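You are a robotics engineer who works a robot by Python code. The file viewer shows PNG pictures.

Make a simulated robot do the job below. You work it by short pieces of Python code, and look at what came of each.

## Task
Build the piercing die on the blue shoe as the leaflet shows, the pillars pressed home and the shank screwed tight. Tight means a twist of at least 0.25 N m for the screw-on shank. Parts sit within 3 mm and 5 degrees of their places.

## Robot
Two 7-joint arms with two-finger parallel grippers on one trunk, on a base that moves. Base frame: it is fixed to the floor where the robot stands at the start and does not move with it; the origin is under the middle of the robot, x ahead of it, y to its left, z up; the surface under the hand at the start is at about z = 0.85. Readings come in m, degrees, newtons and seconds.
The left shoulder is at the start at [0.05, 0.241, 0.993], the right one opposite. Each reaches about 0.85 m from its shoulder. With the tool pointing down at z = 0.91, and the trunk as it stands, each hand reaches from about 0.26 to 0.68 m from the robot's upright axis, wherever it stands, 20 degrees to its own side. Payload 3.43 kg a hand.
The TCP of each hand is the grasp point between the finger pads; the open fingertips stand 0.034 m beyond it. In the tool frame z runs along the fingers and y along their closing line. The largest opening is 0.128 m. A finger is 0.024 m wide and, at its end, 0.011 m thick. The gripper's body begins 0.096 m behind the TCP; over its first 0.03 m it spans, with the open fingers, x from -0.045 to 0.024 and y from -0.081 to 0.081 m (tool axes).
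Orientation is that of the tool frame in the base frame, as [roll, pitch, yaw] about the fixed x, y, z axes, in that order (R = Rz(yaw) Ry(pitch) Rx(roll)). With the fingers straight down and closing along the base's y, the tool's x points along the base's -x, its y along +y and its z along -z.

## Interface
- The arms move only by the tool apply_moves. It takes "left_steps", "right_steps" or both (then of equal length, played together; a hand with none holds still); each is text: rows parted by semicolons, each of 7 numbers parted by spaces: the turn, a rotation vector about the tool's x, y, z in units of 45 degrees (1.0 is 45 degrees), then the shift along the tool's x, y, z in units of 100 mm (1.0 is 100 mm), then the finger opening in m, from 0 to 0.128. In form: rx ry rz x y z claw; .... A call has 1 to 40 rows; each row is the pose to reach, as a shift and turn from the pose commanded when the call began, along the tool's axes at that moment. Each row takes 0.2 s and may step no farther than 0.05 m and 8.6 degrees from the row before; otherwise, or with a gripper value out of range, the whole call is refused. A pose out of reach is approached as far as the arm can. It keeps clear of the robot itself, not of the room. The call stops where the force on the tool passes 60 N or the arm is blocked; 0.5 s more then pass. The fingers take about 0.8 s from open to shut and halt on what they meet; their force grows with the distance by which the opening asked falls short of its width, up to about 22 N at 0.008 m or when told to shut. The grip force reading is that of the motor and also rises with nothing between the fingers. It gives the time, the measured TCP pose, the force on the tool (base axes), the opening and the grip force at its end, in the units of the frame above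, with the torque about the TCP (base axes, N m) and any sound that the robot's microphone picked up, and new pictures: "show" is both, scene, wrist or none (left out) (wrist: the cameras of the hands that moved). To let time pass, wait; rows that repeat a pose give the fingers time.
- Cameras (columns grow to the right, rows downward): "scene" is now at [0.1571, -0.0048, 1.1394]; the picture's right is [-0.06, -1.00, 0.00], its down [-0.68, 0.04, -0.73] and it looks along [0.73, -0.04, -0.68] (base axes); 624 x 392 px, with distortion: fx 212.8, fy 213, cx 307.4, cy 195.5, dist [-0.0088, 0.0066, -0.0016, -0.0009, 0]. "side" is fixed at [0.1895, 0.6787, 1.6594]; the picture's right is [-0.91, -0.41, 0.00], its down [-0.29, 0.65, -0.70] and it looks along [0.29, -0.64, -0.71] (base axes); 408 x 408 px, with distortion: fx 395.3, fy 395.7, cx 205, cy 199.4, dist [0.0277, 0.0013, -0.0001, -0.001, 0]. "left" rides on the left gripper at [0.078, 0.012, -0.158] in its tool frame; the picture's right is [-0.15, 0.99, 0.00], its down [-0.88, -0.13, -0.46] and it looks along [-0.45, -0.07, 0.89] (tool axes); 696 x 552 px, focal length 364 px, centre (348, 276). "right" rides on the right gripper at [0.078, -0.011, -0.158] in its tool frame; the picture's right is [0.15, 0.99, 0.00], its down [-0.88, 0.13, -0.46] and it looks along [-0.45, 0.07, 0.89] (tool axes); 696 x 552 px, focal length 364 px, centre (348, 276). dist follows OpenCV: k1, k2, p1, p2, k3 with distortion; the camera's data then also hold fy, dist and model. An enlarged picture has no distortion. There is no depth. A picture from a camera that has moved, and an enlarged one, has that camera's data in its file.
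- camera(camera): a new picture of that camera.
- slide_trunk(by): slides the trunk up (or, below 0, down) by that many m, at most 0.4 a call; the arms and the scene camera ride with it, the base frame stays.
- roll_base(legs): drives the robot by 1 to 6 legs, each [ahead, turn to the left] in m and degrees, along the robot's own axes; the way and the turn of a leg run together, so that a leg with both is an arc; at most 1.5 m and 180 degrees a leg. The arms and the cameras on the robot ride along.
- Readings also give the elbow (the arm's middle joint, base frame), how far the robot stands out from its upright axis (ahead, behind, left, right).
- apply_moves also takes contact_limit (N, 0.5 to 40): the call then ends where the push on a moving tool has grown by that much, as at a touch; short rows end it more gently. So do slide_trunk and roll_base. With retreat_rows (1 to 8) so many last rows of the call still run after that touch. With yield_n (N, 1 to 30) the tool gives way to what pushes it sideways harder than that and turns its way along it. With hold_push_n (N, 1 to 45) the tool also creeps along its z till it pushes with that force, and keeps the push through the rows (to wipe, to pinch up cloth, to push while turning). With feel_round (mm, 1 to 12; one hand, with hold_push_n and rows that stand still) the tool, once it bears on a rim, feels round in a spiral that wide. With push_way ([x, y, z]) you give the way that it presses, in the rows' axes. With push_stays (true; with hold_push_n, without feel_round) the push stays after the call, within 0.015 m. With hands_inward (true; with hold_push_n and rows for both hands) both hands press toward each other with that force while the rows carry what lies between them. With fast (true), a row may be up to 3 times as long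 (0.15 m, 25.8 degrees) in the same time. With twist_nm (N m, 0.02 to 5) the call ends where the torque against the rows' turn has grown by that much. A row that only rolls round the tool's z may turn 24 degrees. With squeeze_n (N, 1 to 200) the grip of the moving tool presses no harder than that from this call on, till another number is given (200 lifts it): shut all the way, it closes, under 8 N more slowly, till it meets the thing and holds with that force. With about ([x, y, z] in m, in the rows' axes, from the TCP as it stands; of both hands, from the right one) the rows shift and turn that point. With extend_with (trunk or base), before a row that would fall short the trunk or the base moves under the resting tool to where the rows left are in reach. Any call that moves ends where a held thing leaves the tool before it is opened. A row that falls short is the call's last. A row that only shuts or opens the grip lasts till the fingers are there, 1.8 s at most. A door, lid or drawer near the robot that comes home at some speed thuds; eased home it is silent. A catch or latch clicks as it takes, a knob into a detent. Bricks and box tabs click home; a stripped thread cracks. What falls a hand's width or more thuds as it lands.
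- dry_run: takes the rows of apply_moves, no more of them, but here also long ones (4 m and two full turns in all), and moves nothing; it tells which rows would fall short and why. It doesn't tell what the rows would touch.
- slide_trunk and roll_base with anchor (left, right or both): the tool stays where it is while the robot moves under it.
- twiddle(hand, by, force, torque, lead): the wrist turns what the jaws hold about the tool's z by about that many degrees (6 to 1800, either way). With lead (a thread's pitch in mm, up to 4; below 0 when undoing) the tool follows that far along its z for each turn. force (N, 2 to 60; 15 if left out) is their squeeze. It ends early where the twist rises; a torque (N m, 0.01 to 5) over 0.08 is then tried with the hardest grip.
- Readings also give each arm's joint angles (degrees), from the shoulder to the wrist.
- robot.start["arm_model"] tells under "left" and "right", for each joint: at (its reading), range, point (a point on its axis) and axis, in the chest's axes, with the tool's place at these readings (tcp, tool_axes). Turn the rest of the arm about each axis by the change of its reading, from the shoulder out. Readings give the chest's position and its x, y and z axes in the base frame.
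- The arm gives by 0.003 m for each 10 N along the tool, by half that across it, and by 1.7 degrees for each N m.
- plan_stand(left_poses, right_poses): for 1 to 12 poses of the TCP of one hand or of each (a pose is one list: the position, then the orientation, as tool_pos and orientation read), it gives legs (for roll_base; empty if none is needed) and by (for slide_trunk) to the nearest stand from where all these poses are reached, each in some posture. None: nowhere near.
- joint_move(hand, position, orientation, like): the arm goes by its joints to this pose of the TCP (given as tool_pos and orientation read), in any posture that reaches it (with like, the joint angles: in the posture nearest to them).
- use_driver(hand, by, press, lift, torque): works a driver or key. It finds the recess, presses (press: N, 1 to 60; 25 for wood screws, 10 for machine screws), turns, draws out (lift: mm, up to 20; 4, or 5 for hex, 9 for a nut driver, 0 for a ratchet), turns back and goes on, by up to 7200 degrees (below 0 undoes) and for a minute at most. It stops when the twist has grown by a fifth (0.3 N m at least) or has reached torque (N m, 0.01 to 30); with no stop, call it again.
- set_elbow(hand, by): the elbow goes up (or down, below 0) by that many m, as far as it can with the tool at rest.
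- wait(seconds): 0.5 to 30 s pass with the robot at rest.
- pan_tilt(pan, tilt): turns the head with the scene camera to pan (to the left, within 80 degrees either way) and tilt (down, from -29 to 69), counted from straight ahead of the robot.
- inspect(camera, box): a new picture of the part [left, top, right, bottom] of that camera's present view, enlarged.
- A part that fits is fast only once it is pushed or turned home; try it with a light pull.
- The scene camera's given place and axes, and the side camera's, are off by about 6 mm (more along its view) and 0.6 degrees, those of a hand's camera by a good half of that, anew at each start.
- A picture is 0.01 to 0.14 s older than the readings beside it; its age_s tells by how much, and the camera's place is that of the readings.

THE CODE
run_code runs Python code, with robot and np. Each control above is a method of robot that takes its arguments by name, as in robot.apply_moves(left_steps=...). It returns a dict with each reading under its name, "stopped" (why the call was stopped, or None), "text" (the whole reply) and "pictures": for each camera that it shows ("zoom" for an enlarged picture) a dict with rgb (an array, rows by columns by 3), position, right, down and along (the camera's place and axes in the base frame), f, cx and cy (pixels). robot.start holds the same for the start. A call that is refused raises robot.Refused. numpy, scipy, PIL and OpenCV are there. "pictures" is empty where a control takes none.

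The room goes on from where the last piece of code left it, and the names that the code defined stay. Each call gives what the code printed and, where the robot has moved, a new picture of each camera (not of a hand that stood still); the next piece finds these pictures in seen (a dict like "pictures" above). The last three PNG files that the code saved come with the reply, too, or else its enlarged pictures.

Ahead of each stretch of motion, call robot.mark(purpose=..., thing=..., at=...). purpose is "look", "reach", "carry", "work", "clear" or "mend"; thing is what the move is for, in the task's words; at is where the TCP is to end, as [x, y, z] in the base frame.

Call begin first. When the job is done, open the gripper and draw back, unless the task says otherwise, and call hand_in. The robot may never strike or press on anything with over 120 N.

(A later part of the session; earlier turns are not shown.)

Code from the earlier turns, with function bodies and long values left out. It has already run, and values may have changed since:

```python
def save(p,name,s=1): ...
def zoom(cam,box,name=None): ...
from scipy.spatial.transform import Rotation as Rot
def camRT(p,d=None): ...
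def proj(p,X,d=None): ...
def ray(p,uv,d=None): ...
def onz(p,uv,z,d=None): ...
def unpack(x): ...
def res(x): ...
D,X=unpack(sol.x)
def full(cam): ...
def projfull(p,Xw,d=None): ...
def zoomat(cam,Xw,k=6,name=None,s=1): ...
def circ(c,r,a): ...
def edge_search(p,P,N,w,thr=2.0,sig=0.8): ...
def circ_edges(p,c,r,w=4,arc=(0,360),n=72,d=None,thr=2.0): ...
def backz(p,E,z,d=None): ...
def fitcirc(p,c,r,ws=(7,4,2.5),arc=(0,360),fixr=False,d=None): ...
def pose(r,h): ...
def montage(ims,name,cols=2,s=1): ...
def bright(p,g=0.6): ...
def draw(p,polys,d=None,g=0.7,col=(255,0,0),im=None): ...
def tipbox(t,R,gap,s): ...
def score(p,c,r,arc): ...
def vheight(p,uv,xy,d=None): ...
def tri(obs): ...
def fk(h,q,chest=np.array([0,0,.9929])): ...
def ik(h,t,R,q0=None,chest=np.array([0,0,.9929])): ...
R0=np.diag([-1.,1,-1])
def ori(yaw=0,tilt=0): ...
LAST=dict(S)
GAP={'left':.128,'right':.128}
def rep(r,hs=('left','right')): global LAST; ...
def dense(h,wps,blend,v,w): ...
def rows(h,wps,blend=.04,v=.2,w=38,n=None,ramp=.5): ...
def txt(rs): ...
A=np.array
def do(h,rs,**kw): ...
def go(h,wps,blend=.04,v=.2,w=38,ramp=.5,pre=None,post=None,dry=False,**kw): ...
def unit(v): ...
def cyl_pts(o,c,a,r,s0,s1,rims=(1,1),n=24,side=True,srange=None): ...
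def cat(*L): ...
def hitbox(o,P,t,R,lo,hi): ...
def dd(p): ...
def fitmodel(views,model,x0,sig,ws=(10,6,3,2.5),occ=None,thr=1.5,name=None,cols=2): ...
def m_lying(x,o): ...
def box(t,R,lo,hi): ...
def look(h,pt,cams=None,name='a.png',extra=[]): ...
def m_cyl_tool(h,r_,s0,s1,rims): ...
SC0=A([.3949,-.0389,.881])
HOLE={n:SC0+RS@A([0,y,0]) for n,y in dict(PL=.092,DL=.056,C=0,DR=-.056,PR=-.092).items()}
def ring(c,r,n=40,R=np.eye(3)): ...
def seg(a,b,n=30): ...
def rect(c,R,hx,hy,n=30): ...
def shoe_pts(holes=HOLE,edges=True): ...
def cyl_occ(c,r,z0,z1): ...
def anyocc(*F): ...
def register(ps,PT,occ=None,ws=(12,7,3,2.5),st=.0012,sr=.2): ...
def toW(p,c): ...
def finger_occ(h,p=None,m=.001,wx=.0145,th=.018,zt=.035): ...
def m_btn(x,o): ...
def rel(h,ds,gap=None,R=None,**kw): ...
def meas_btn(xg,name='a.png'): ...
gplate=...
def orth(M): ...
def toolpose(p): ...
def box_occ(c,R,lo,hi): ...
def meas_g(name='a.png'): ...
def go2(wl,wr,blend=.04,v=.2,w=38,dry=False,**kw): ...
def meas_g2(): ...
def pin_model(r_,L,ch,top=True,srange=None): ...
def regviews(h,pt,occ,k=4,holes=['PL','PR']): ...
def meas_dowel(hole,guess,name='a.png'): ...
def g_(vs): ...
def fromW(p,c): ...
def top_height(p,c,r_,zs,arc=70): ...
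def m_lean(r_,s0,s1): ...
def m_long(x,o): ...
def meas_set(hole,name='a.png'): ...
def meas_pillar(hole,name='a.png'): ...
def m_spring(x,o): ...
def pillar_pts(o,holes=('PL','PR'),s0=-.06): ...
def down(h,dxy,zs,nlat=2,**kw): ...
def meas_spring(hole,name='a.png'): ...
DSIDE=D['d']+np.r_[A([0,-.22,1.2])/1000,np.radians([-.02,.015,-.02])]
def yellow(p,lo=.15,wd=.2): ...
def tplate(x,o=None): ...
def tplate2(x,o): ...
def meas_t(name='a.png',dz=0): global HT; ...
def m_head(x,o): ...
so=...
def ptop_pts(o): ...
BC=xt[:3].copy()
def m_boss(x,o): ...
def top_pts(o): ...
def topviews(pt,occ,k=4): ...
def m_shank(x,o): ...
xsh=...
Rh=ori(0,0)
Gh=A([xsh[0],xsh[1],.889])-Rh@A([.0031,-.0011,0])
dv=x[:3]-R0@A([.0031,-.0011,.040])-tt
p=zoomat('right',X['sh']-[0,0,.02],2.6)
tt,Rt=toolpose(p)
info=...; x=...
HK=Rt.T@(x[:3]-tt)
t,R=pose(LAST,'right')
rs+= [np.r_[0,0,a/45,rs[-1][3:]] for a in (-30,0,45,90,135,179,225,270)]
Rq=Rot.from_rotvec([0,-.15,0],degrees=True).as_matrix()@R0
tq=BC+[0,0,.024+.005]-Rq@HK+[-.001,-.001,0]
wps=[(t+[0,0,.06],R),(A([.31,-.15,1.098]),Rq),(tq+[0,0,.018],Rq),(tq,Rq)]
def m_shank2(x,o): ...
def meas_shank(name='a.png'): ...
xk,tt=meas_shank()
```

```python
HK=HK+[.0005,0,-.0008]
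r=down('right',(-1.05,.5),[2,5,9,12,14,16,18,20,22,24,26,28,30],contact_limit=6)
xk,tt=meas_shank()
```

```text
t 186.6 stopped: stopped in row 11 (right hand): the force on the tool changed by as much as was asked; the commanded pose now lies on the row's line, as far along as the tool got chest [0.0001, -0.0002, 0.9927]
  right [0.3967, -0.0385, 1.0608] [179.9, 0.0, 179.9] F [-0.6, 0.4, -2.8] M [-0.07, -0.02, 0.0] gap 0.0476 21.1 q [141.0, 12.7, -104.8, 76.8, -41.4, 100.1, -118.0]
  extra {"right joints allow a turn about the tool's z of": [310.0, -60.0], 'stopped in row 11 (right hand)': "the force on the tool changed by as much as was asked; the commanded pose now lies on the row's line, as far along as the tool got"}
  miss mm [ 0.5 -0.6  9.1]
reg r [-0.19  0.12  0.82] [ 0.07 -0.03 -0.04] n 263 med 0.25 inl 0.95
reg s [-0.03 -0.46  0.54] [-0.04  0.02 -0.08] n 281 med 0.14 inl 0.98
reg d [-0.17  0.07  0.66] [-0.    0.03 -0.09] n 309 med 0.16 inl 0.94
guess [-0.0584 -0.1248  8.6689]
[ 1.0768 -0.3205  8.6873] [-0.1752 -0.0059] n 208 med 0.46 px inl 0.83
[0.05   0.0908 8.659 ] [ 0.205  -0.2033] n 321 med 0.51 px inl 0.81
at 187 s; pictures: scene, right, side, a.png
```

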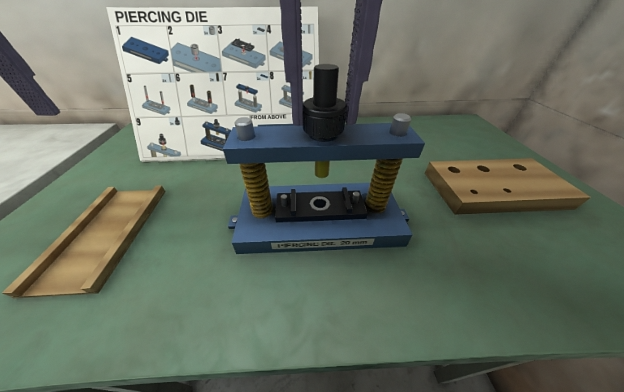

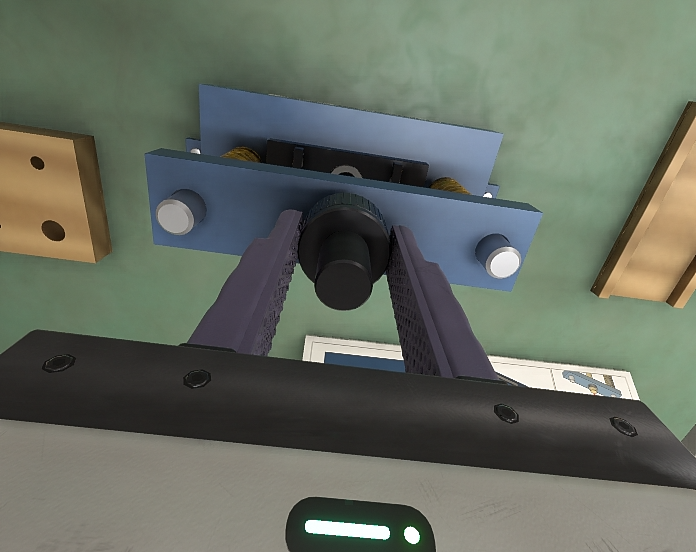

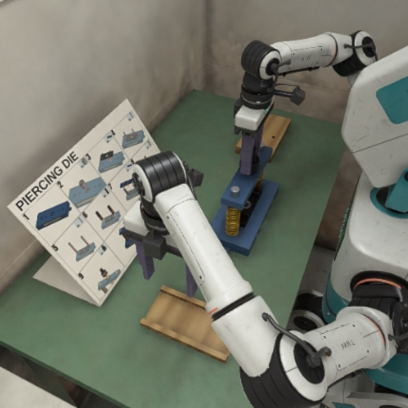

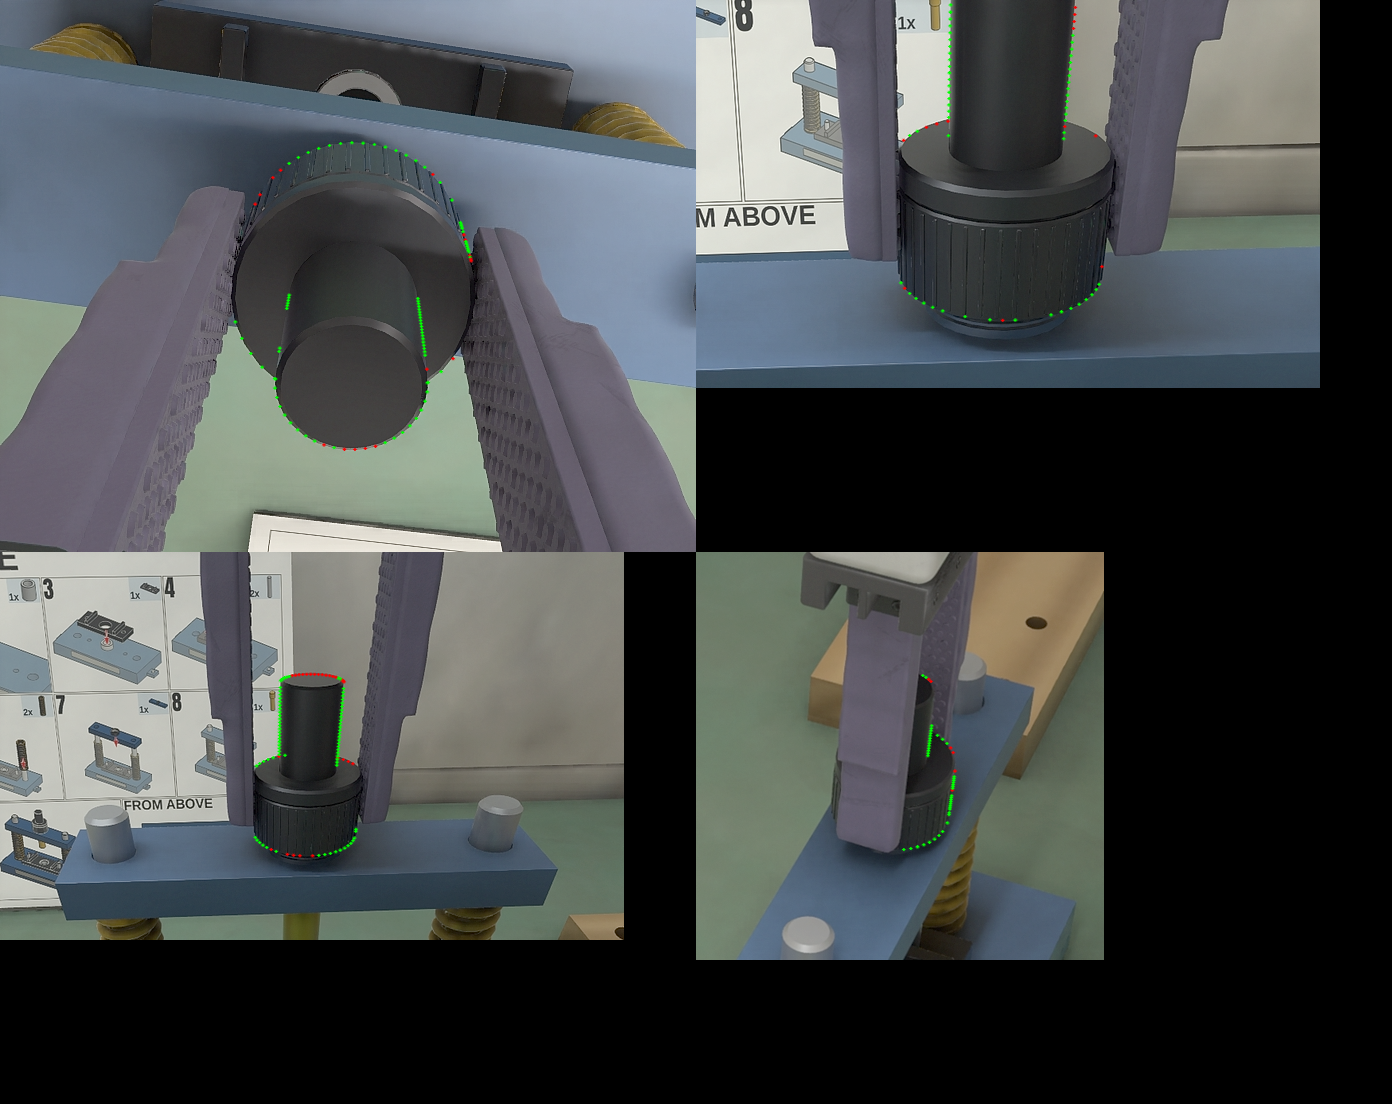

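```python
robot.mark(purpose='work',thing='shank',at=[.3967,-.0385,1.053])
angs=[6,18]+list(np.arange(38,279,20))+[288]
rs=[np.r_[0,0,a/45,0,0,0,GAP['right']] for a in angs]
r=do('right',rs,hold_push_n=3,twist_nm=.3); print(r['text'])
def shank_h(g,name='a.png'):
    c=BC+[0,0,g]
    occ=anyocc(finger_occ('right',wx=.018,zt=.038,th=.02),cyl_occ(c,.027,c[2]-.002,c[2]+.03),cyl_occ(c,.015,c[2],c[2]+.065))
    Rv,Sv2,Dv2=topviews(c+[0,0,.025],occ,2.6)
    x,info=fitmodel(Rv[:1]+Sv2+Dv2[:1],m_shank2,np.r_[c,0,0],[.001,.001,.003]+[.01]*2,ws=(12,8,4,2.5,2),occ=finger_occ('right',Rv[0],wx=.016,zt=.036),name=name); print('shank',(x[:3]-BC)*1000,np.degrees(x[3:]),info,'in hand',fromW(Rv[0],x[:3]))
    return x
xk=shank_h(.007)
```

```text
t 190.2 stopped: None chest [0.0003, -0.0002, 0.9928]
  right [0.3973, -0.0387, 1.0593] [-179.9, 0.4, -108.5] F [2.5, 0.1, -0.5] M [-0.01, 0.04, 0.01] gap 0.0476 21.4 q [165.9, -5.4, -147.9, 77.5, -2.8, 87.2, 141.0]
  extra {"right joints allow a turn about the tool's z of": [30.0, -350.0]}
  miss mm [ 0.6 -0.2 -1.5]
time: 190.2
left_tool_pos: [0.4202, 0.3293, 1.0481]
left_orientation: [-180.0, 0.6, -90.1]
left_ft_force: [-0.7, 0.8, 0.1]
left_moment: [0.02, 0.03, 0.06]
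left_finger_gap: 0.0798
left_grip_force: 0.0
left_joint angles: [144.3, 49.7, -114.2, 84.6, -58.6, 112.2, -56.5]
left_elbow: [0.1815, 0.4645, 1.1649]
right_tool_pos: [0.3973, -0.0387, 1.0593]
right_orientation: [-179.9, 0.4, -108.5]
right_ft_force: [2.5, 0.1, -0.5]
right_moment: [-0.01, 0.04, 0.01]
right_finger_gap: 0.0476
right_grip_force: 21.4
right_joint angles: [165.9, -5.4, -147.9, 77.5, -2.8, 87.2, 141.0]
right_elbow: [0.1426, -0.1996, 1.2896]
right joints allow a turn about the tool's z of: [30.0, -350.0]
trunk travel left (down, up): [-0.165, 0.236]
robot x, y, heading: [-0.0001, 0.0001, 0.1]
stands out: [0.485, 0.28, 0.536, 0.296]
chest position: [0.0003, -0.0002, 0.9928]
chest axes: [[1.0, 0.0, -0.0004], [0.0, 1.0, 0.0], [0.0004, 0.0, 1.0]]
head pan, tilt: [-3.2, 42.9]
reg r [ 2.49 -1.28 -0.  ] [-0.05  0.21 -0.05] n 138 med 0.24 inl 0.92
reg s [ 0.07 -0.21  0.54] [ 0.01 -0.01 -0.09] n 280 med 0.16 inl 0.95
reg d [-0.04  0.08  0.66] [ 0.    0.02 -0.07] n 203 med 0.13 inl 0.97
shank [ 0.2086 -0.4394  7.2259] [-0.4144  0.2078] n 223 med 0.33 px inl 0.84 in hand [ 0.0008 -0.0005  0.04  ]
at 190 s; pictures: scene, right, side, a.png
```

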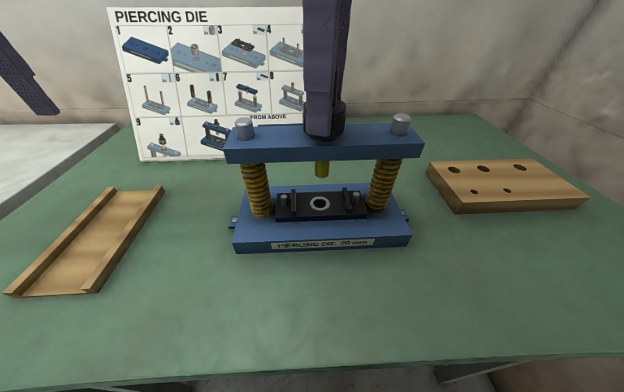

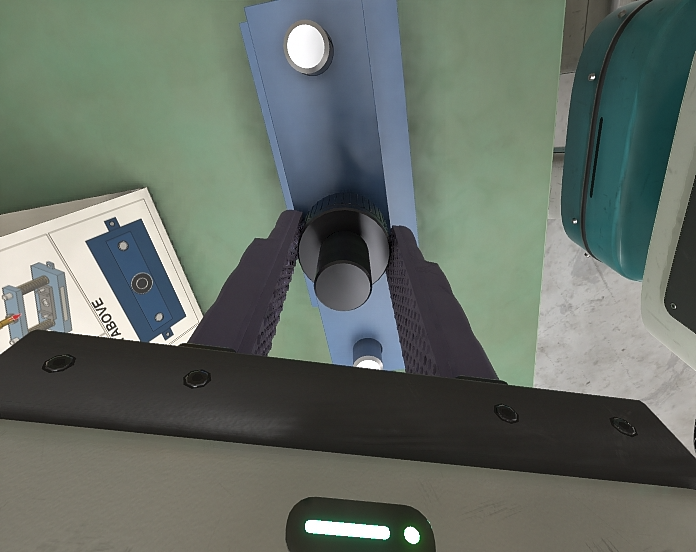

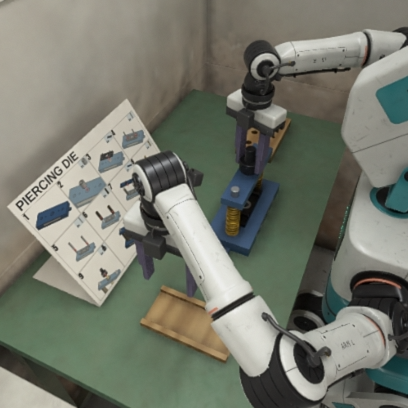

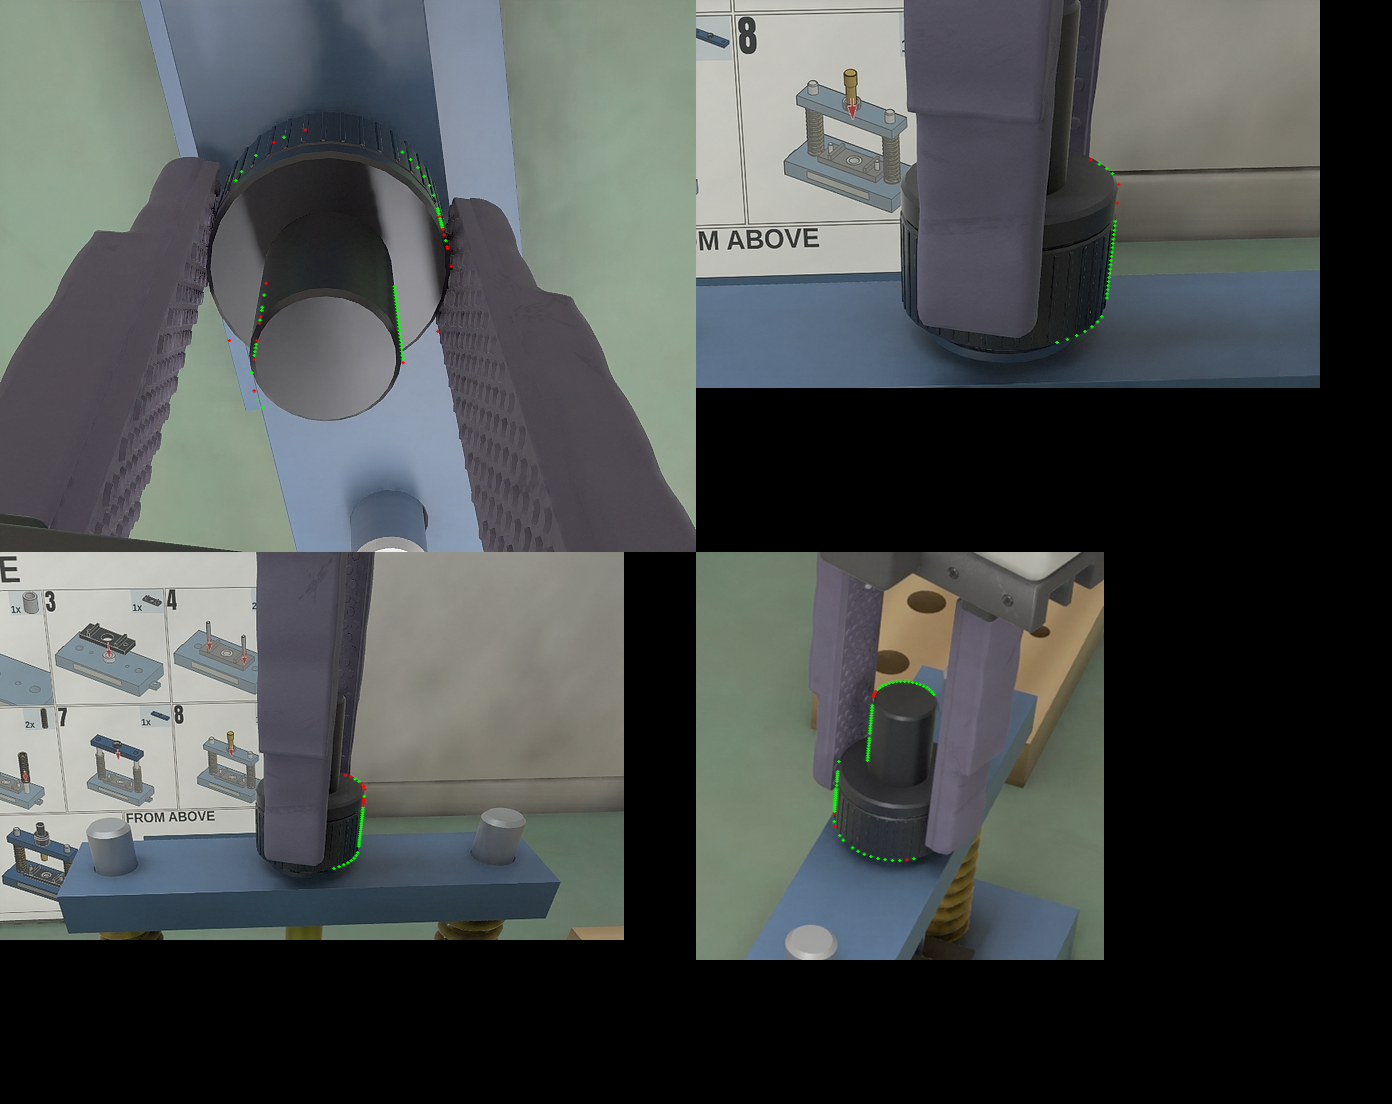

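```python
def regrip(back=288,sq=15):
    t,R=pose(LAST,'right')
    an=np.linspace(0,1,15)[1:]; an=back*(an-np.sin(2*np.pi*an)/(2*np.pi)*.12)
    if back/14*1.12>23.9: raise ValueError
    rs=[np.r_[np.zeros(6),.06]]+[np.r_[0,0,-a/45,0,0,0,.06] for a in an]
    do('right',rs)
    return do('right',[np.r_[np.zeros(6),.038]],squeeze_n=sq)
def stroke(tw=.3):
    return do('right',[np.r_[0,0,a/45,0,0,0,.038] for a in angs],hold_push_n=3,twist_nm=tw,squeeze_n=200)
r=regrip()
if .045<r['right_finger_gap']<.05:
    r=stroke()
def shank_h(g,name='a.png'):
    c=BC+[0,0,g]; pt=c+[0,0,.025]
    occ=anyocc(finger_occ('right',wx=.018,zt=.038,th=.02),cyl_occ(c,.027,c[2]-.002,c[2]+.03),cyl_occ(c,.015,c[2],c[2]+.065))
    Sv=[zoomat('scene',pt,4),zoomat('scene',pt,2.5)]; Dv=[zoomat('side',pt,6),zoomat('side',pt,4)]
    for V in (Sv,Dv): register(V,top_pts(V[0]['position']),occ,ws=(8,4,2.5,2))
    x,info=fitmodel(Sv[:1]+Dv[:1],m_shank2,np.r_[c,0,0],[.001,.001,.003]+[.01]*2,ws=(14,8,4,2.5,2),occ=finger_occ('right',wx=.016,zt=.036),name=name); print('shank',(x[:3]-BC)*1000,np.degrees(x[3:]),info)
    return x
xk=shank_h(.0072+LAST['right_tool_pos'][2]-1.0593)
```

```text
t 194.8 stopped: None chest [-0.0004, -0.0008, 0.9941]
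  right [0.3969, -0.0392, 1.058] [179.8, -0.1, 179.9] F [-0.4, 0.8, -0.2] M [0.04, -0.03, -0.02] gap 0.0604 0.1 q [130.5, 14.3, -89.5, 77.3, -52.5, 107.3, -110.6]
  extra {"right joints allow a turn about the tool's z of": [310.0, -60.0]}
  miss mm [-0.4 -0.5 -1.3]
t 195.7 stopped: None chest [-0.0004, -0.0008, 0.9941]
  right [0.3966, -0.039, 1.0578] [179.8, -0.1, 180.0] F [1.0, 1.1, 0.2] M [-0.04, 0.05, -0.05] gap 0.0477 13.9 q [130.5, 14.3, -89.4, 77.4, -52.5, 107.3, -110.6]
  extra {'left_mean force': [-0.14, -0.09, -0.02], 'right_mean force': [0.08, 0.19, -0.12], "right joints allow a turn about the tool's z of": [310.0, -60.0]}
  miss mm [-0.3  0.2 -0.2]
t 199.4 stopped: None chest [-0.0004, -0.001, 0.9942]
  right [0.3964, -0.0395, 1.0576] [-179.9, 0.1, -108.2] F [2.3, -1.4, 4.8] M [-0.02, 0.14, 0.04] gap 0.0479 21.6 q [163.0, -1.7, -142.0, 77.7, -9.1, 87.6, 145.8]
  extra {"right joints allow a turn about the tool's z of": [30.0, -350.0]}
  miss mm [-0.2 -0.5 -0.2]
reg s [ 0.03 -0.36  0.54] [-0.03 -0.01 -0.1 ] n 366 med 0.15 inl 0.93
reg d [-0.05  0.14  0.68] [ 0.01  0.02 -0.07] n 233 med 0.12 inl 0.99
shank [ 0.3604 -0.4442  5.9912] [-0.368 -0.056] n 120 med 0.29 px inl 0.88
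at 199 s; pictures: scene, side, a.png
```

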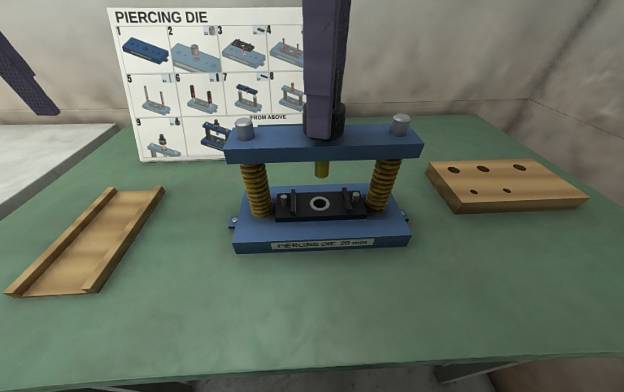

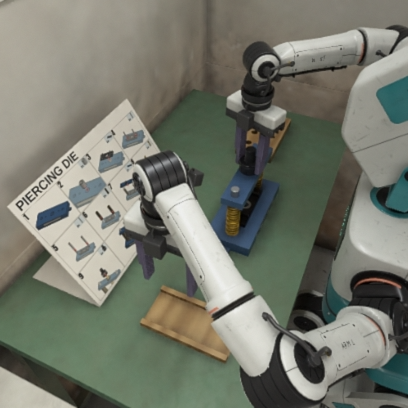

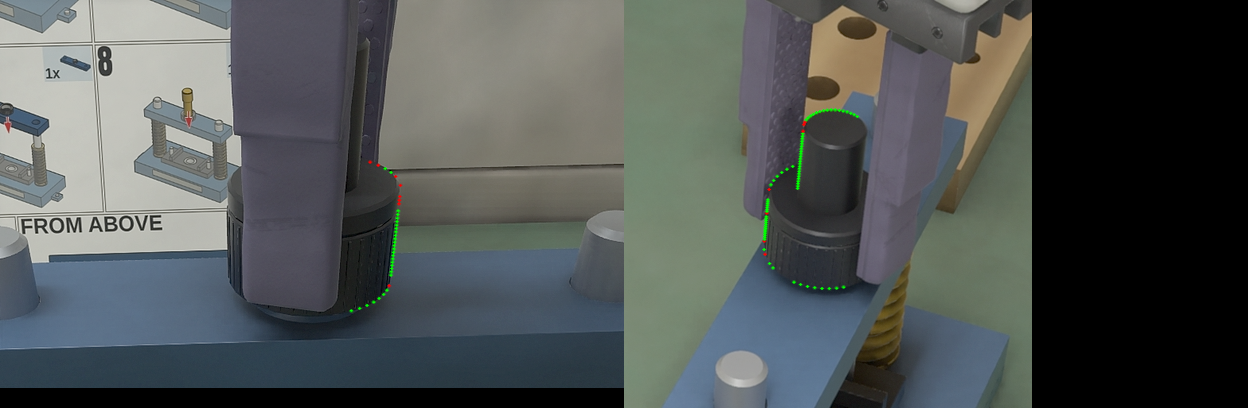

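```python
hgt=xk[2]-BC[2]
for k in range(2):
    r=regrip()
    if not .045<r['right_finger_gap']<.05: break
    r=stroke()
    xk=shank_h(hgt-.001); hgt=xk[2]-BC[2]
    if r['stopped'] or abs(r['right_moment'][2])>.15 or r.get('heard'): break
```

```text
t 203.7 stopped: None chest [-0.0005, -0.0008, 0.994]
  right [0.3963, -0.0376, 1.0561] [179.7, 0.0, -180.0] F [-0.4, 0.5, 0.0] M [-0.01, 0.0, 0.0] gap 0.0602 0.0 q [131.9, 14.3, -91.9, 77.7, -51.0, 105.7, -111.6]
  extra {"right joints allow a turn about the tool's z of": [310.0, -60.0]}
  miss mm [-0.1  1.9 -1.5]
t 205.2 stopped: None chest [-0.0004, -0.0008, 0.994]
  right [0.3963, -0.0379, 1.0561] [179.8, 0.0, -180.0] F [-0.4, -0.3, -0.2] M [0.04, 0.01, 0.01] gap 0.0474 13.3 q [131.9, 14.3, -91.8, 77.7, -51.0, 105.8, -111.6]
  extra {'left_mean force': [0.07, 0.17, -0.11], 'right_mean force': [0.19, -0.04, -0.07], "right joints allow a turn about the tool's z of": [310.0, -60.0]}
  miss mm [ 0.  -0.3  0. ]
t 208.8 stopped: None chest [-0.0005, -0.0009, 0.994]
  right [0.3962, -0.0375, 1.0545] [180.0, 0.0, -108.4] F [0.5, -1.6, 2.6] M [0.01, 0.05, 0.01] gap 0.0475 22.1 q [164.1, -3.7, -144.9, 77.9, -6.1, 87.0, 143.5]
  extra {"right joints allow a turn about the tool's z of": [30.0, -350.0]}
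  miss mm [-0.1  0.4 -1.6]
reg s [ 0.04 -0.32  0.54] [-0.01 -0.01 -0.1 ] n 355 med 0.16 inl 0.95
reg d [-0.08  0.14  0.68] [ 0.    0.02 -0.08] n 238 med 0.13 inl 0.98
shank [ 0.4408 -0.4262  4.7102] [-0.1884  0.0188] n 142 med 0.24 px inl 0.86
t 212.7 stopped: None chest [-0.0004, -0.0008, 0.9944]
  right [0.3967, -0.0384, 1.0535] [179.6, 0.3, 180.0] F [0.4, -0.3, -0.4] M [-0.03, -0.01, -0.02] gap 0.0603 0.1 q [131.3, 14.7, -91.2, 78.7, -51.8, 105.5, -110.9]
  extra {"right joints allow a turn about the tool's z of": [310.0, -60.0]}
  miss mm [ 0.5 -0.9 -1. ]
t 214.1 stopped: None chest [-0.0004, -0.0008, 0.9944]
  right [0.3967, -0.0386, 1.0534] [179.7, 0.3, 180.0] F [0.0, -0.2, -0.6] M [0.01, 0.0, 0.0] gap 0.0475 13.5 q [131.3, 14.7, -91.2, 78.7, -51.8, 105.5, -110.9]
  extra {'left_mean force': [0.16, 0.3, 0.2], 'right_mean force': [0.16, 0.09, 0.21], "right joints allow a turn about the tool's z of": [310.0, -60.0]}
  miss mm [ 0.  -0.2 -0.1]
t 217.7 stopped: None chest [-0.0006, -0.001, 0.9944]
  right [0.3976, -0.0388, 1.053] [-179.9, 0.2, -108.6] F [-0.3, -2.1, 3.1] M [-0.01, 0.07, 0.03] gap 0.0471 21.7 q [163.9, -3.0, -144.1, 78.7, -7.0, 86.2, 144.5]
  extra {"right joints allow a turn about the tool's z of": [30.0, -350.0]}
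  miss mm [ 0.9 -0.2 -0.4]
reg s [-0.03 -0.27  0.5 ] [-0.01  0.01 -0.09] n 350 med 0.14 inl 0.96
reg d [-0.13  0.08  0.66] [ 0.    0.02 -0.07] n 236 med 0.13 inl 0.98
shank [ 0.3075 -0.4199  3.5864] [-0.3125 -0.0575] n 130 med 0.24 px inl 0.82
at 218 s; pictures: scene, right, side, a.png
```

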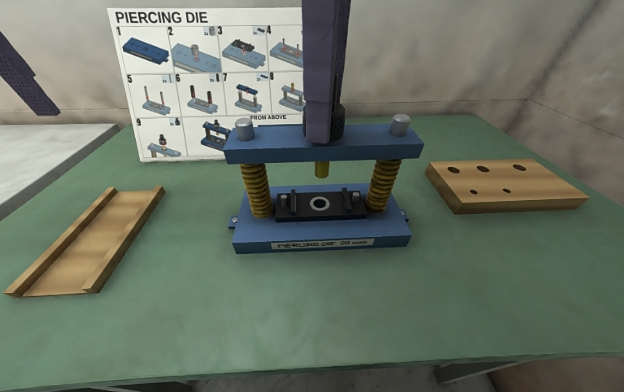

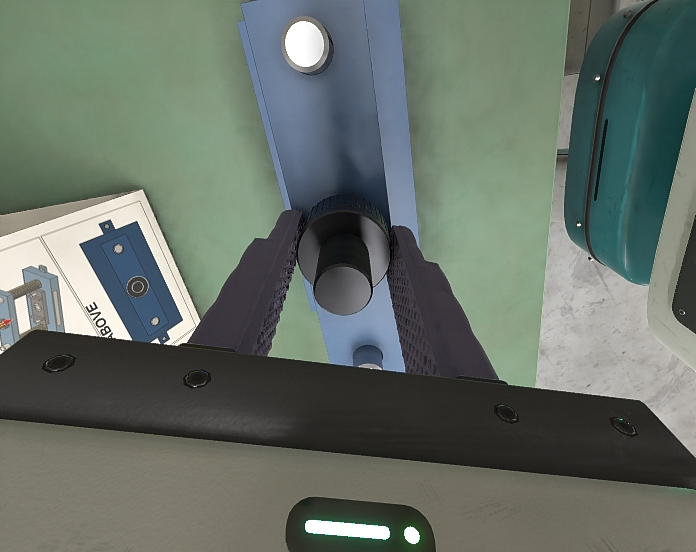

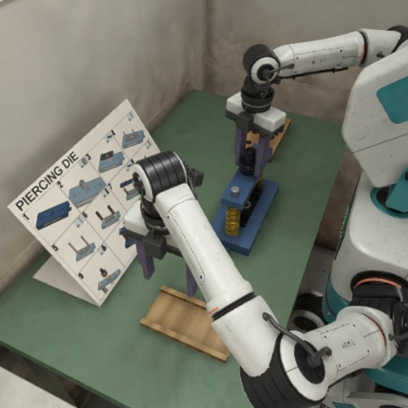

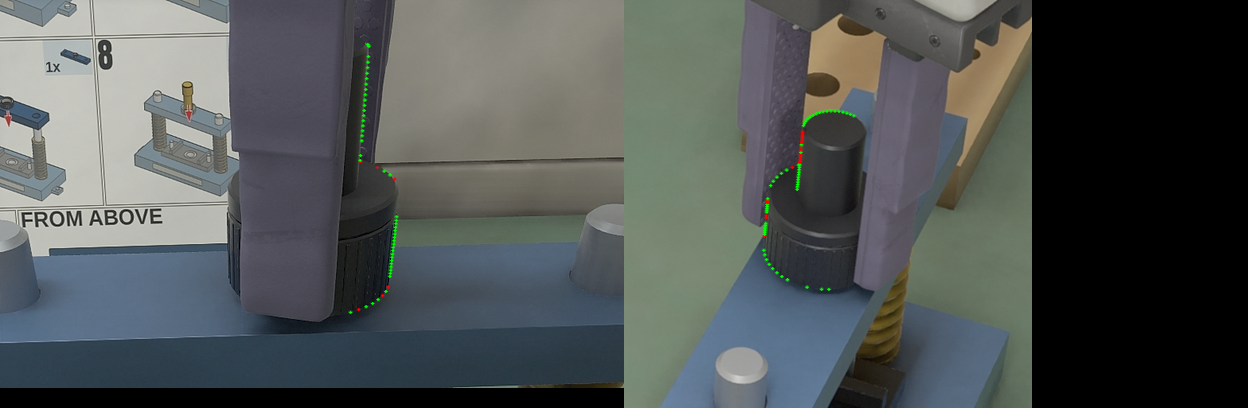

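```python
def regrip(back=288,sq=11,up=.0012):
    an=np.linspace(0,1,15)[1:]; an=back*(an-np.sin(2*np.pi*an)/(2*np.pi)*.12)
    rs=[np.r_[np.zeros(6),.06]]+[np.r_[0,0,-a/45,0,0,-up*10*a/back,.06] for a in an]
    do('right',rs)
    return do('right',[np.r_[np.zeros(6),.038]],squeeze_n=sq)
angs2=[5]+list(np.arange(18,289,15))
def stroke(tw=.18):
    return do('right',[np.r_[0,0,a/45,0,0,0,.038] for a in angs2],hold_push_n=2,twist_nm=tw)
for k in range(2):
    r=regrip()
    if not .045<r['right_finger_gap']<.05: break
    r=stroke()
    xk=shank_h(hgt-.001); hgt=xk[2]-BC[2]
    if r['stopped'] or abs(r['right_moment'][2])>.15 or r.get('heard'): break
```

```text
t 221.6 stopped: None chest [-0.0003, -0.0008, 0.9939]
  right [0.3971, -0.0384, 1.0529] [179.5, -0.1, -179.8] F [-0.4, 0.0, -0.1] M [0.03, -0.01, -0.01] gap 0.0605 0.1 q [130.3, 14.8, -89.9, 78.9, -52.6, 106.0, -110.5]
  extra {"right joints allow a turn about the tool's z of": [310.0, -60.0]}
  miss mm [-0.5  0.4 -1.3]
t 222.8 stopped: None chest [-0.0004, -0.0008, 0.9939]
  right [0.396, -0.038, 1.0524] [180.0, 0.1, 180.0] F [-0.6, -0.5, -1.0] M [0.0, -0.05, -0.04] gap 0.0474 12.0 q [130.4, 14.5, -90.1, 78.6, -52.7, 106.4, -110.2]
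  extra {'left_mean force': [0.02, 0.14, -0.22], 'right_mean force': [-0.07, 0.04, -0.15], "right joints allow a turn about the tool's z of": [310.0, -60.0]}
  miss mm [-1.1  0.4 -0.5]
t 227.3 stopped: None chest [-0.0003, -0.001, 0.9939]
  right [0.3955, -0.0393, 1.0516] [-179.9, 0.4, -108.6] F [3.0, -3.0, 3.3] M [-0.01, 0.04, 0.05] gap 0.0474 11.6 q [163.2, -1.9, -142.6, 79.1, -8.5, 86.1, 145.6]
  extra {"right joints allow a turn about the tool's z of": [30.0, -350.0]}
  miss mm [-0.5 -1.3 -0.8]
reg s [ 0.07 -0.46  0.51] [-0.03 -0.02 -0.1 ] n 351 med 0.15 inl 0.96
reg d [-0.1   0.13  0.75] [ 0.01  0.02 -0.08] n 228 med 0.12 inl 0.97
shank [ 0.3698 -0.4495  2.4337] [-0.4213  0.0262] n 107 med 0.28 px inl 0.89
t 231.6 stopped: None chest [-0.0005, -0.0007, 0.9945]
  right [0.3966, -0.0371, 1.0501] [179.9, 0.1, -179.8] F [0.6, -0.4, 1.0] M [-0.03, -0.03, 0.0] gap 0.0603 0.0 q [129.1, 14.5, -88.4, 78.9, -53.8, 107.0, -109.6]
  extra {"right joints allow a turn about the tool's z of": [310.0, -60.0]}
  miss mm [ 1.1  2.2 -2.7]
t 232.8 stopped: None chest [-0.0004, -0.0008, 0.9945]
  right [0.397, -0.0385, 1.0504] [-180.0, 0.0, 179.8] F [0.9, -0.1, 0.4] M [0.02, 0.02, -0.01] gap 0.0477 11.1 q [129.2, 14.6, -88.5, 79.0, -53.8, 107.0, -109.3]
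  extra {'left_mean force': [-0.12, -0.13, 0.06], 'right_mean force': [-0.13, -0.21, 0.03], "right joints allow a turn about the tool's z of": [310.0, -60.0]}
  miss mm [ 0.4 -1.4  0.3]
t 233.8 stopped: stopped in row 3 (right hand): the torque grew by the amount asked; the commanded pose is now the measured one chest [-0.0004, -0.0008, 0.9945]
  right [0.3968, -0.0382, 1.05] [-179.9, 0.1, 169.0] F [1.0, 1.2, 0.9] M [-0.08, 0.01, -0.09] gap 0.0481 11.3 q [129.6, 14.5, -89.2, 79.0, -53.4, 106.7, -98.8]
  extra {"right joints allow a turn about the tool's z of": [300.0, -70.0], 'stopped in row 3 (right hand)': 'the torque grew by the amount asked; the commanded pose is now the measured one'}
  miss mm [-0.2  0.3 -0.4]
reg s [ 0.01 -0.58  0.57] [-0.07  0.   -0.09] n 345 med 0.14 inl 0.98
reg d [0.11 0.07 0.73] [-0.01  0.01 -0.12] n 263 med 0.13 inl 0.97
shank [ 0.7955 -0.1537  2.7751] [0.0225 0.3826] n 162 med 0.42 px inl 0.81
at 234 s; pictures: scene, right, side, a.png
```

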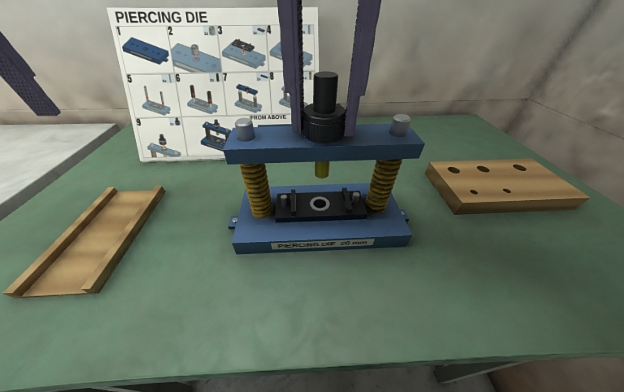

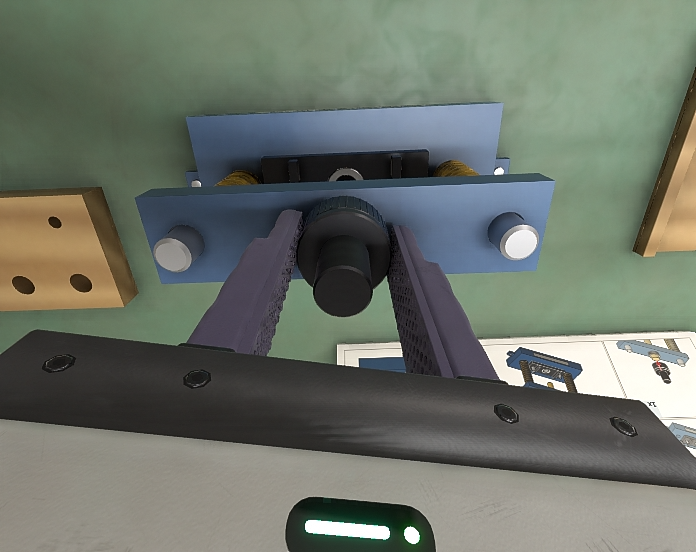

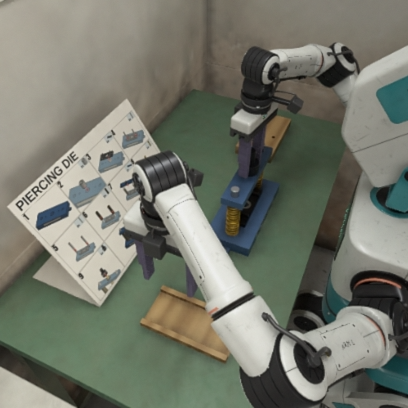

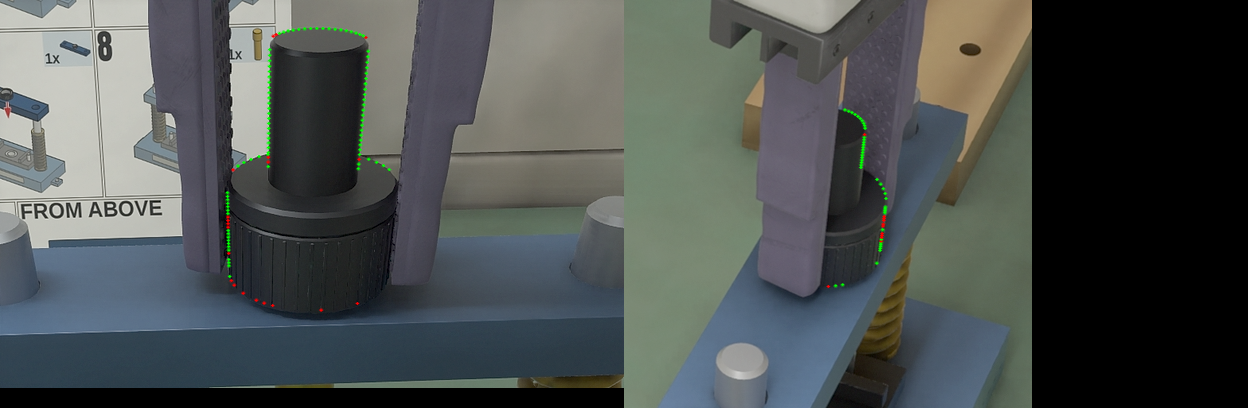

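```python
r=do('right',[np.r_[0,0,a/45,0,0,0,.038] for a in [0,1,2,3,4]],twist_nm=.48,squeeze_n=200)
print(r['right_moment'],r.get('heard'))
```

```text
t 235.1 stopped: None chest [-0.0004, -0.0008, 0.9945]
  right [0.3969, -0.0382, 1.05] [-179.9, 0.1, 165.8] F [0.5, -0.3, 0.0] M [0.06, -0.01, 0.26] gap 0.0477 21.6 q [129.9, 14.5, -89.7, 78.9, -53.1, 106.5, -95.7]
  extra {"right joints allow a turn about the tool's z of": [300.0, -80.0]}
  miss mm [0.1 0.  0. ]
[0.06, -0.01, 0.26] None
at 235 s; pictures: scene, right, side
```

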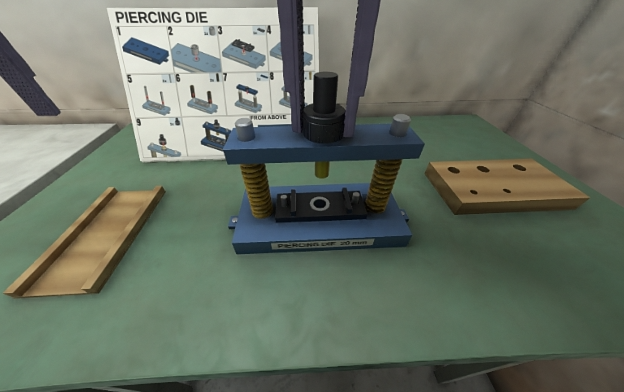

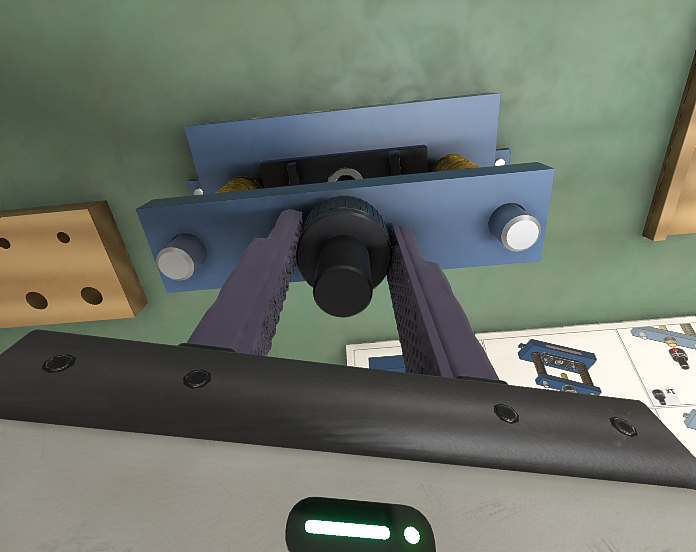

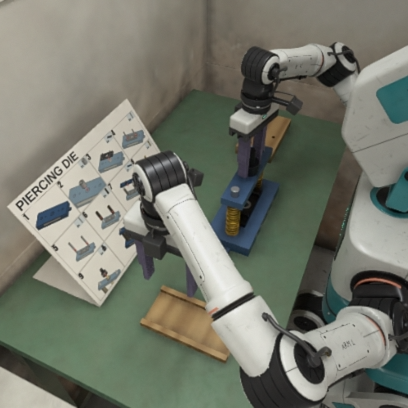

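```python
za=zoomat('scene',BC+[0,0,.015],6)
r=do('right',[np.r_[0,0,a/45,0,0,0,.038] for a in [1,2,3,4,5,6]],twist_nm=.22)
print(r['right_moment'],r.get('heard'))
zb=zoomat('scene',BC+[0,0,.015],6); montage([bright(za,.5),bright(zb,.5)],'a.png',1,1.5)
```

```text
t 237.0 stopped: None chest [0.0011, 0.0002, 0.9943]
  right [0.3967, -0.038, 1.05] [-179.9, -0.1, 160.1] F [-0.1, -0.5, 0.4] M [0.04, 0.03, 0.45] gap 0.0477 21.7 q [131.3, 14.5, -91.7, 79.0, -51.5, 105.2, -90.9]
  extra {"right joints allow a turn about the tool's z of": [290.0, -80.0]}
  miss mm [-0.2  0.2  0. ]
[0.04, 0.03, 0.45] None
at 237 s; pictures: scene, right, side, a.png
```

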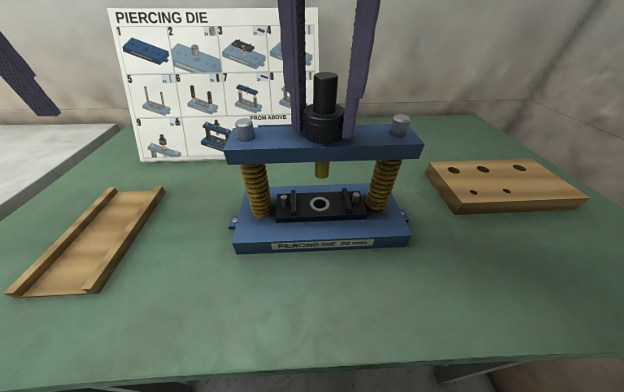

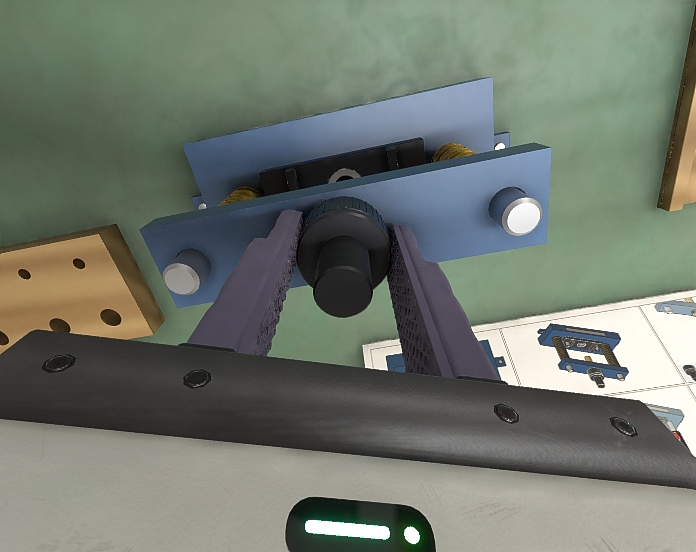

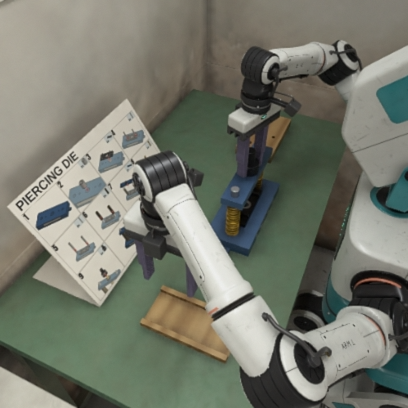

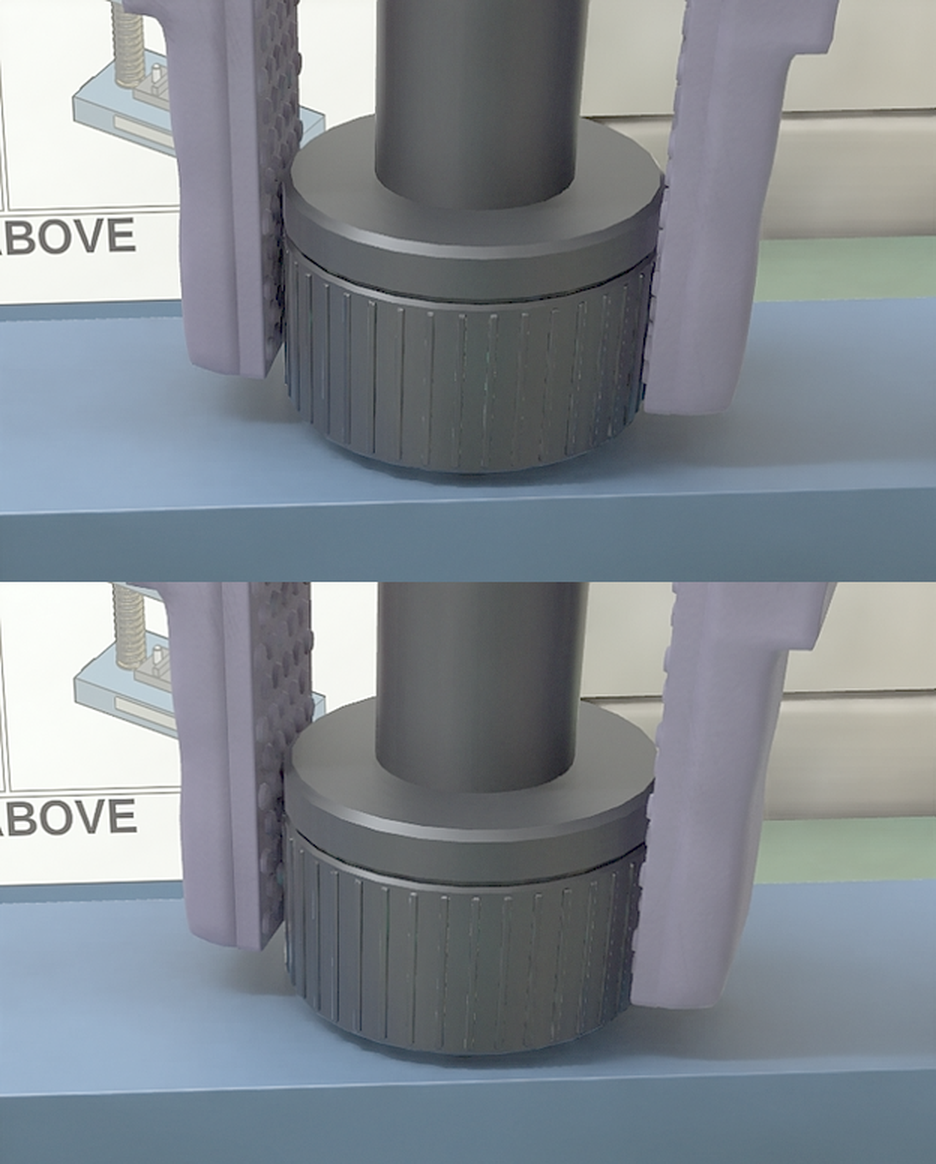

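```python
robot.mark(purpose='clear',thing='shank',at=[.34,-.27,1.11])
r=do('right',[np.r_[np.zeros(6),.075]])
t,R=pose(LAST,'right')
r=go('right',[(t+[0,0,.082],R,.08),(A([.34,-.27,1.11]),R,.08)],blend=.02)
xk=shank_h(.0025,None)
pt=SC0+[0,0,.13]
Sv=[zoomat('scene',pt+[0,.07,0],4),zoomat('scene',pt-[0,.07,0],4),zoomat('scene',SC0+[0,0,.02],3)]; Dv=[zoomat('side',pt+[0,.04,0],5.5),zoomat('side',pt-[0,.04,0],5.5)]
for p in Dv: p['d']=DSIDE
register(Sv,cat(ptop_pts(Sv[0]['position']),shoe_pts([])),so)
x,info=fitmodel(Sv[:2]+Dv,tplate2,np.r_[pt,0,0,-.002],[.003]*3+[.01]*3,ws=(8,4,2.5,2)); print('top plate',(x[:3]-SC0)*1000,np.degrees(x[3:]),info)
x,info=fitmodel(Sv[2:],gplate,np.r_[SC0+[0,0,.012],0,0,-.002],[.002]*3+[.002,.002,.01],ws=(5,3,2)); print('guide plate',(x[:3]-SC0)*1000,np.degrees(x[3:]),info)
for n in ('DL','DR'): print(n,top_height(Sv[2],HOLE[n],.005,np.arange(.026,.036,.0002)))
print('button',top_height(Sv[2],HOLE['C'],.016,np.arange(.008,.018,.0002)))
print('pillars',top_height(Sv[0],HOLE['PL'],.008,np.arange(.145,.156,.0002)),top_height(Sv[1],HOLE['PR'],.008,np.arange(.145,.156,.0002)))
save(bright(zoomat('scene',SC0+[0,0,.11],1.9),.75),'a.png',1.6); save(bright(zoomat('side',SC0+[0,0,.08],3.2),.75),'b.png',1.8)
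```

```text
t 237.8 stopped: None chest [0.001, 0.0002, 0.9943]
  right [0.3967, -0.0381, 1.05] [-179.9, -0.1, 159.5] F [0.3, 0.5, -0.1] M [0.01, 0.02, 0.0] gap 0.0746 0.1 q [131.3, 14.5, -91.8, 79.0, -51.5, 105.2, -90.4]
  extra {'left_mean force': [0.02, -0.14, -0.19], 'right_mean force': [0.15, -0.16, -0.2], "right joints allow a turn about the tool's z of": [290.0, -80.0]}
  miss mm [ 0.  -0.1  0. ]
t 240.4 stopped: None chest [0.001, 0.0002, 0.9943]
  right [0.3383, -0.2689, 1.1116] [-180.0, -0.1, 159.5] F [0.0, -1.0, -0.6] M [-0.03, 0.0, -0.01] gap 0.0786 0.1 q [158.6, 45.5, -115.8, 91.0, -42.9, 115.2, -114.0]
  extra {"right joints allow a turn about the tool's z of": [290.0, -50.0]}
  miss mm [-1.7  1.1  1.6]
reg s [ 0.09 -0.61  0.45] [-0.08 -0.01 -0.09] n 375 med 0.13 inl 0.99
reg d [-0.17  0.1   0.79] [ 0.    0.03 -0.1 ] n 400 med 0.13 inl 0.96
shank [0.0557 0.0109 2.6219] [-0.0807 -0.1546] n 286 med 0.66 px inl 0.62
reg s [ 0.04 -0.7   0.48] [-0.09  0.   -0.09] n 199 med 0.21 inl 0.98
top plate [ -0.5017   0.2159 129.91  ] [-0.0685 -0.1204 -0.1408] n 584 med 0.22 px inl 0.87
guide plate [ 0.3448 -0.6797 11.5644] [ 0.0235  0.0238 -0.0516] n 178 med 0.25 px inl 0.83
DL (np.float64(29.2), np.float64(52.9))
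DR (np.float64(29.4), np.float64(47.7))
button (np.float64(11.6), np.float64(59.8))
pillars (np.float64(149.8), np.float64(26.8)) (np.float64(150.0), np.float64(46.0))
at 240 s; pictures: scene, right, side, a.png, b.png
```

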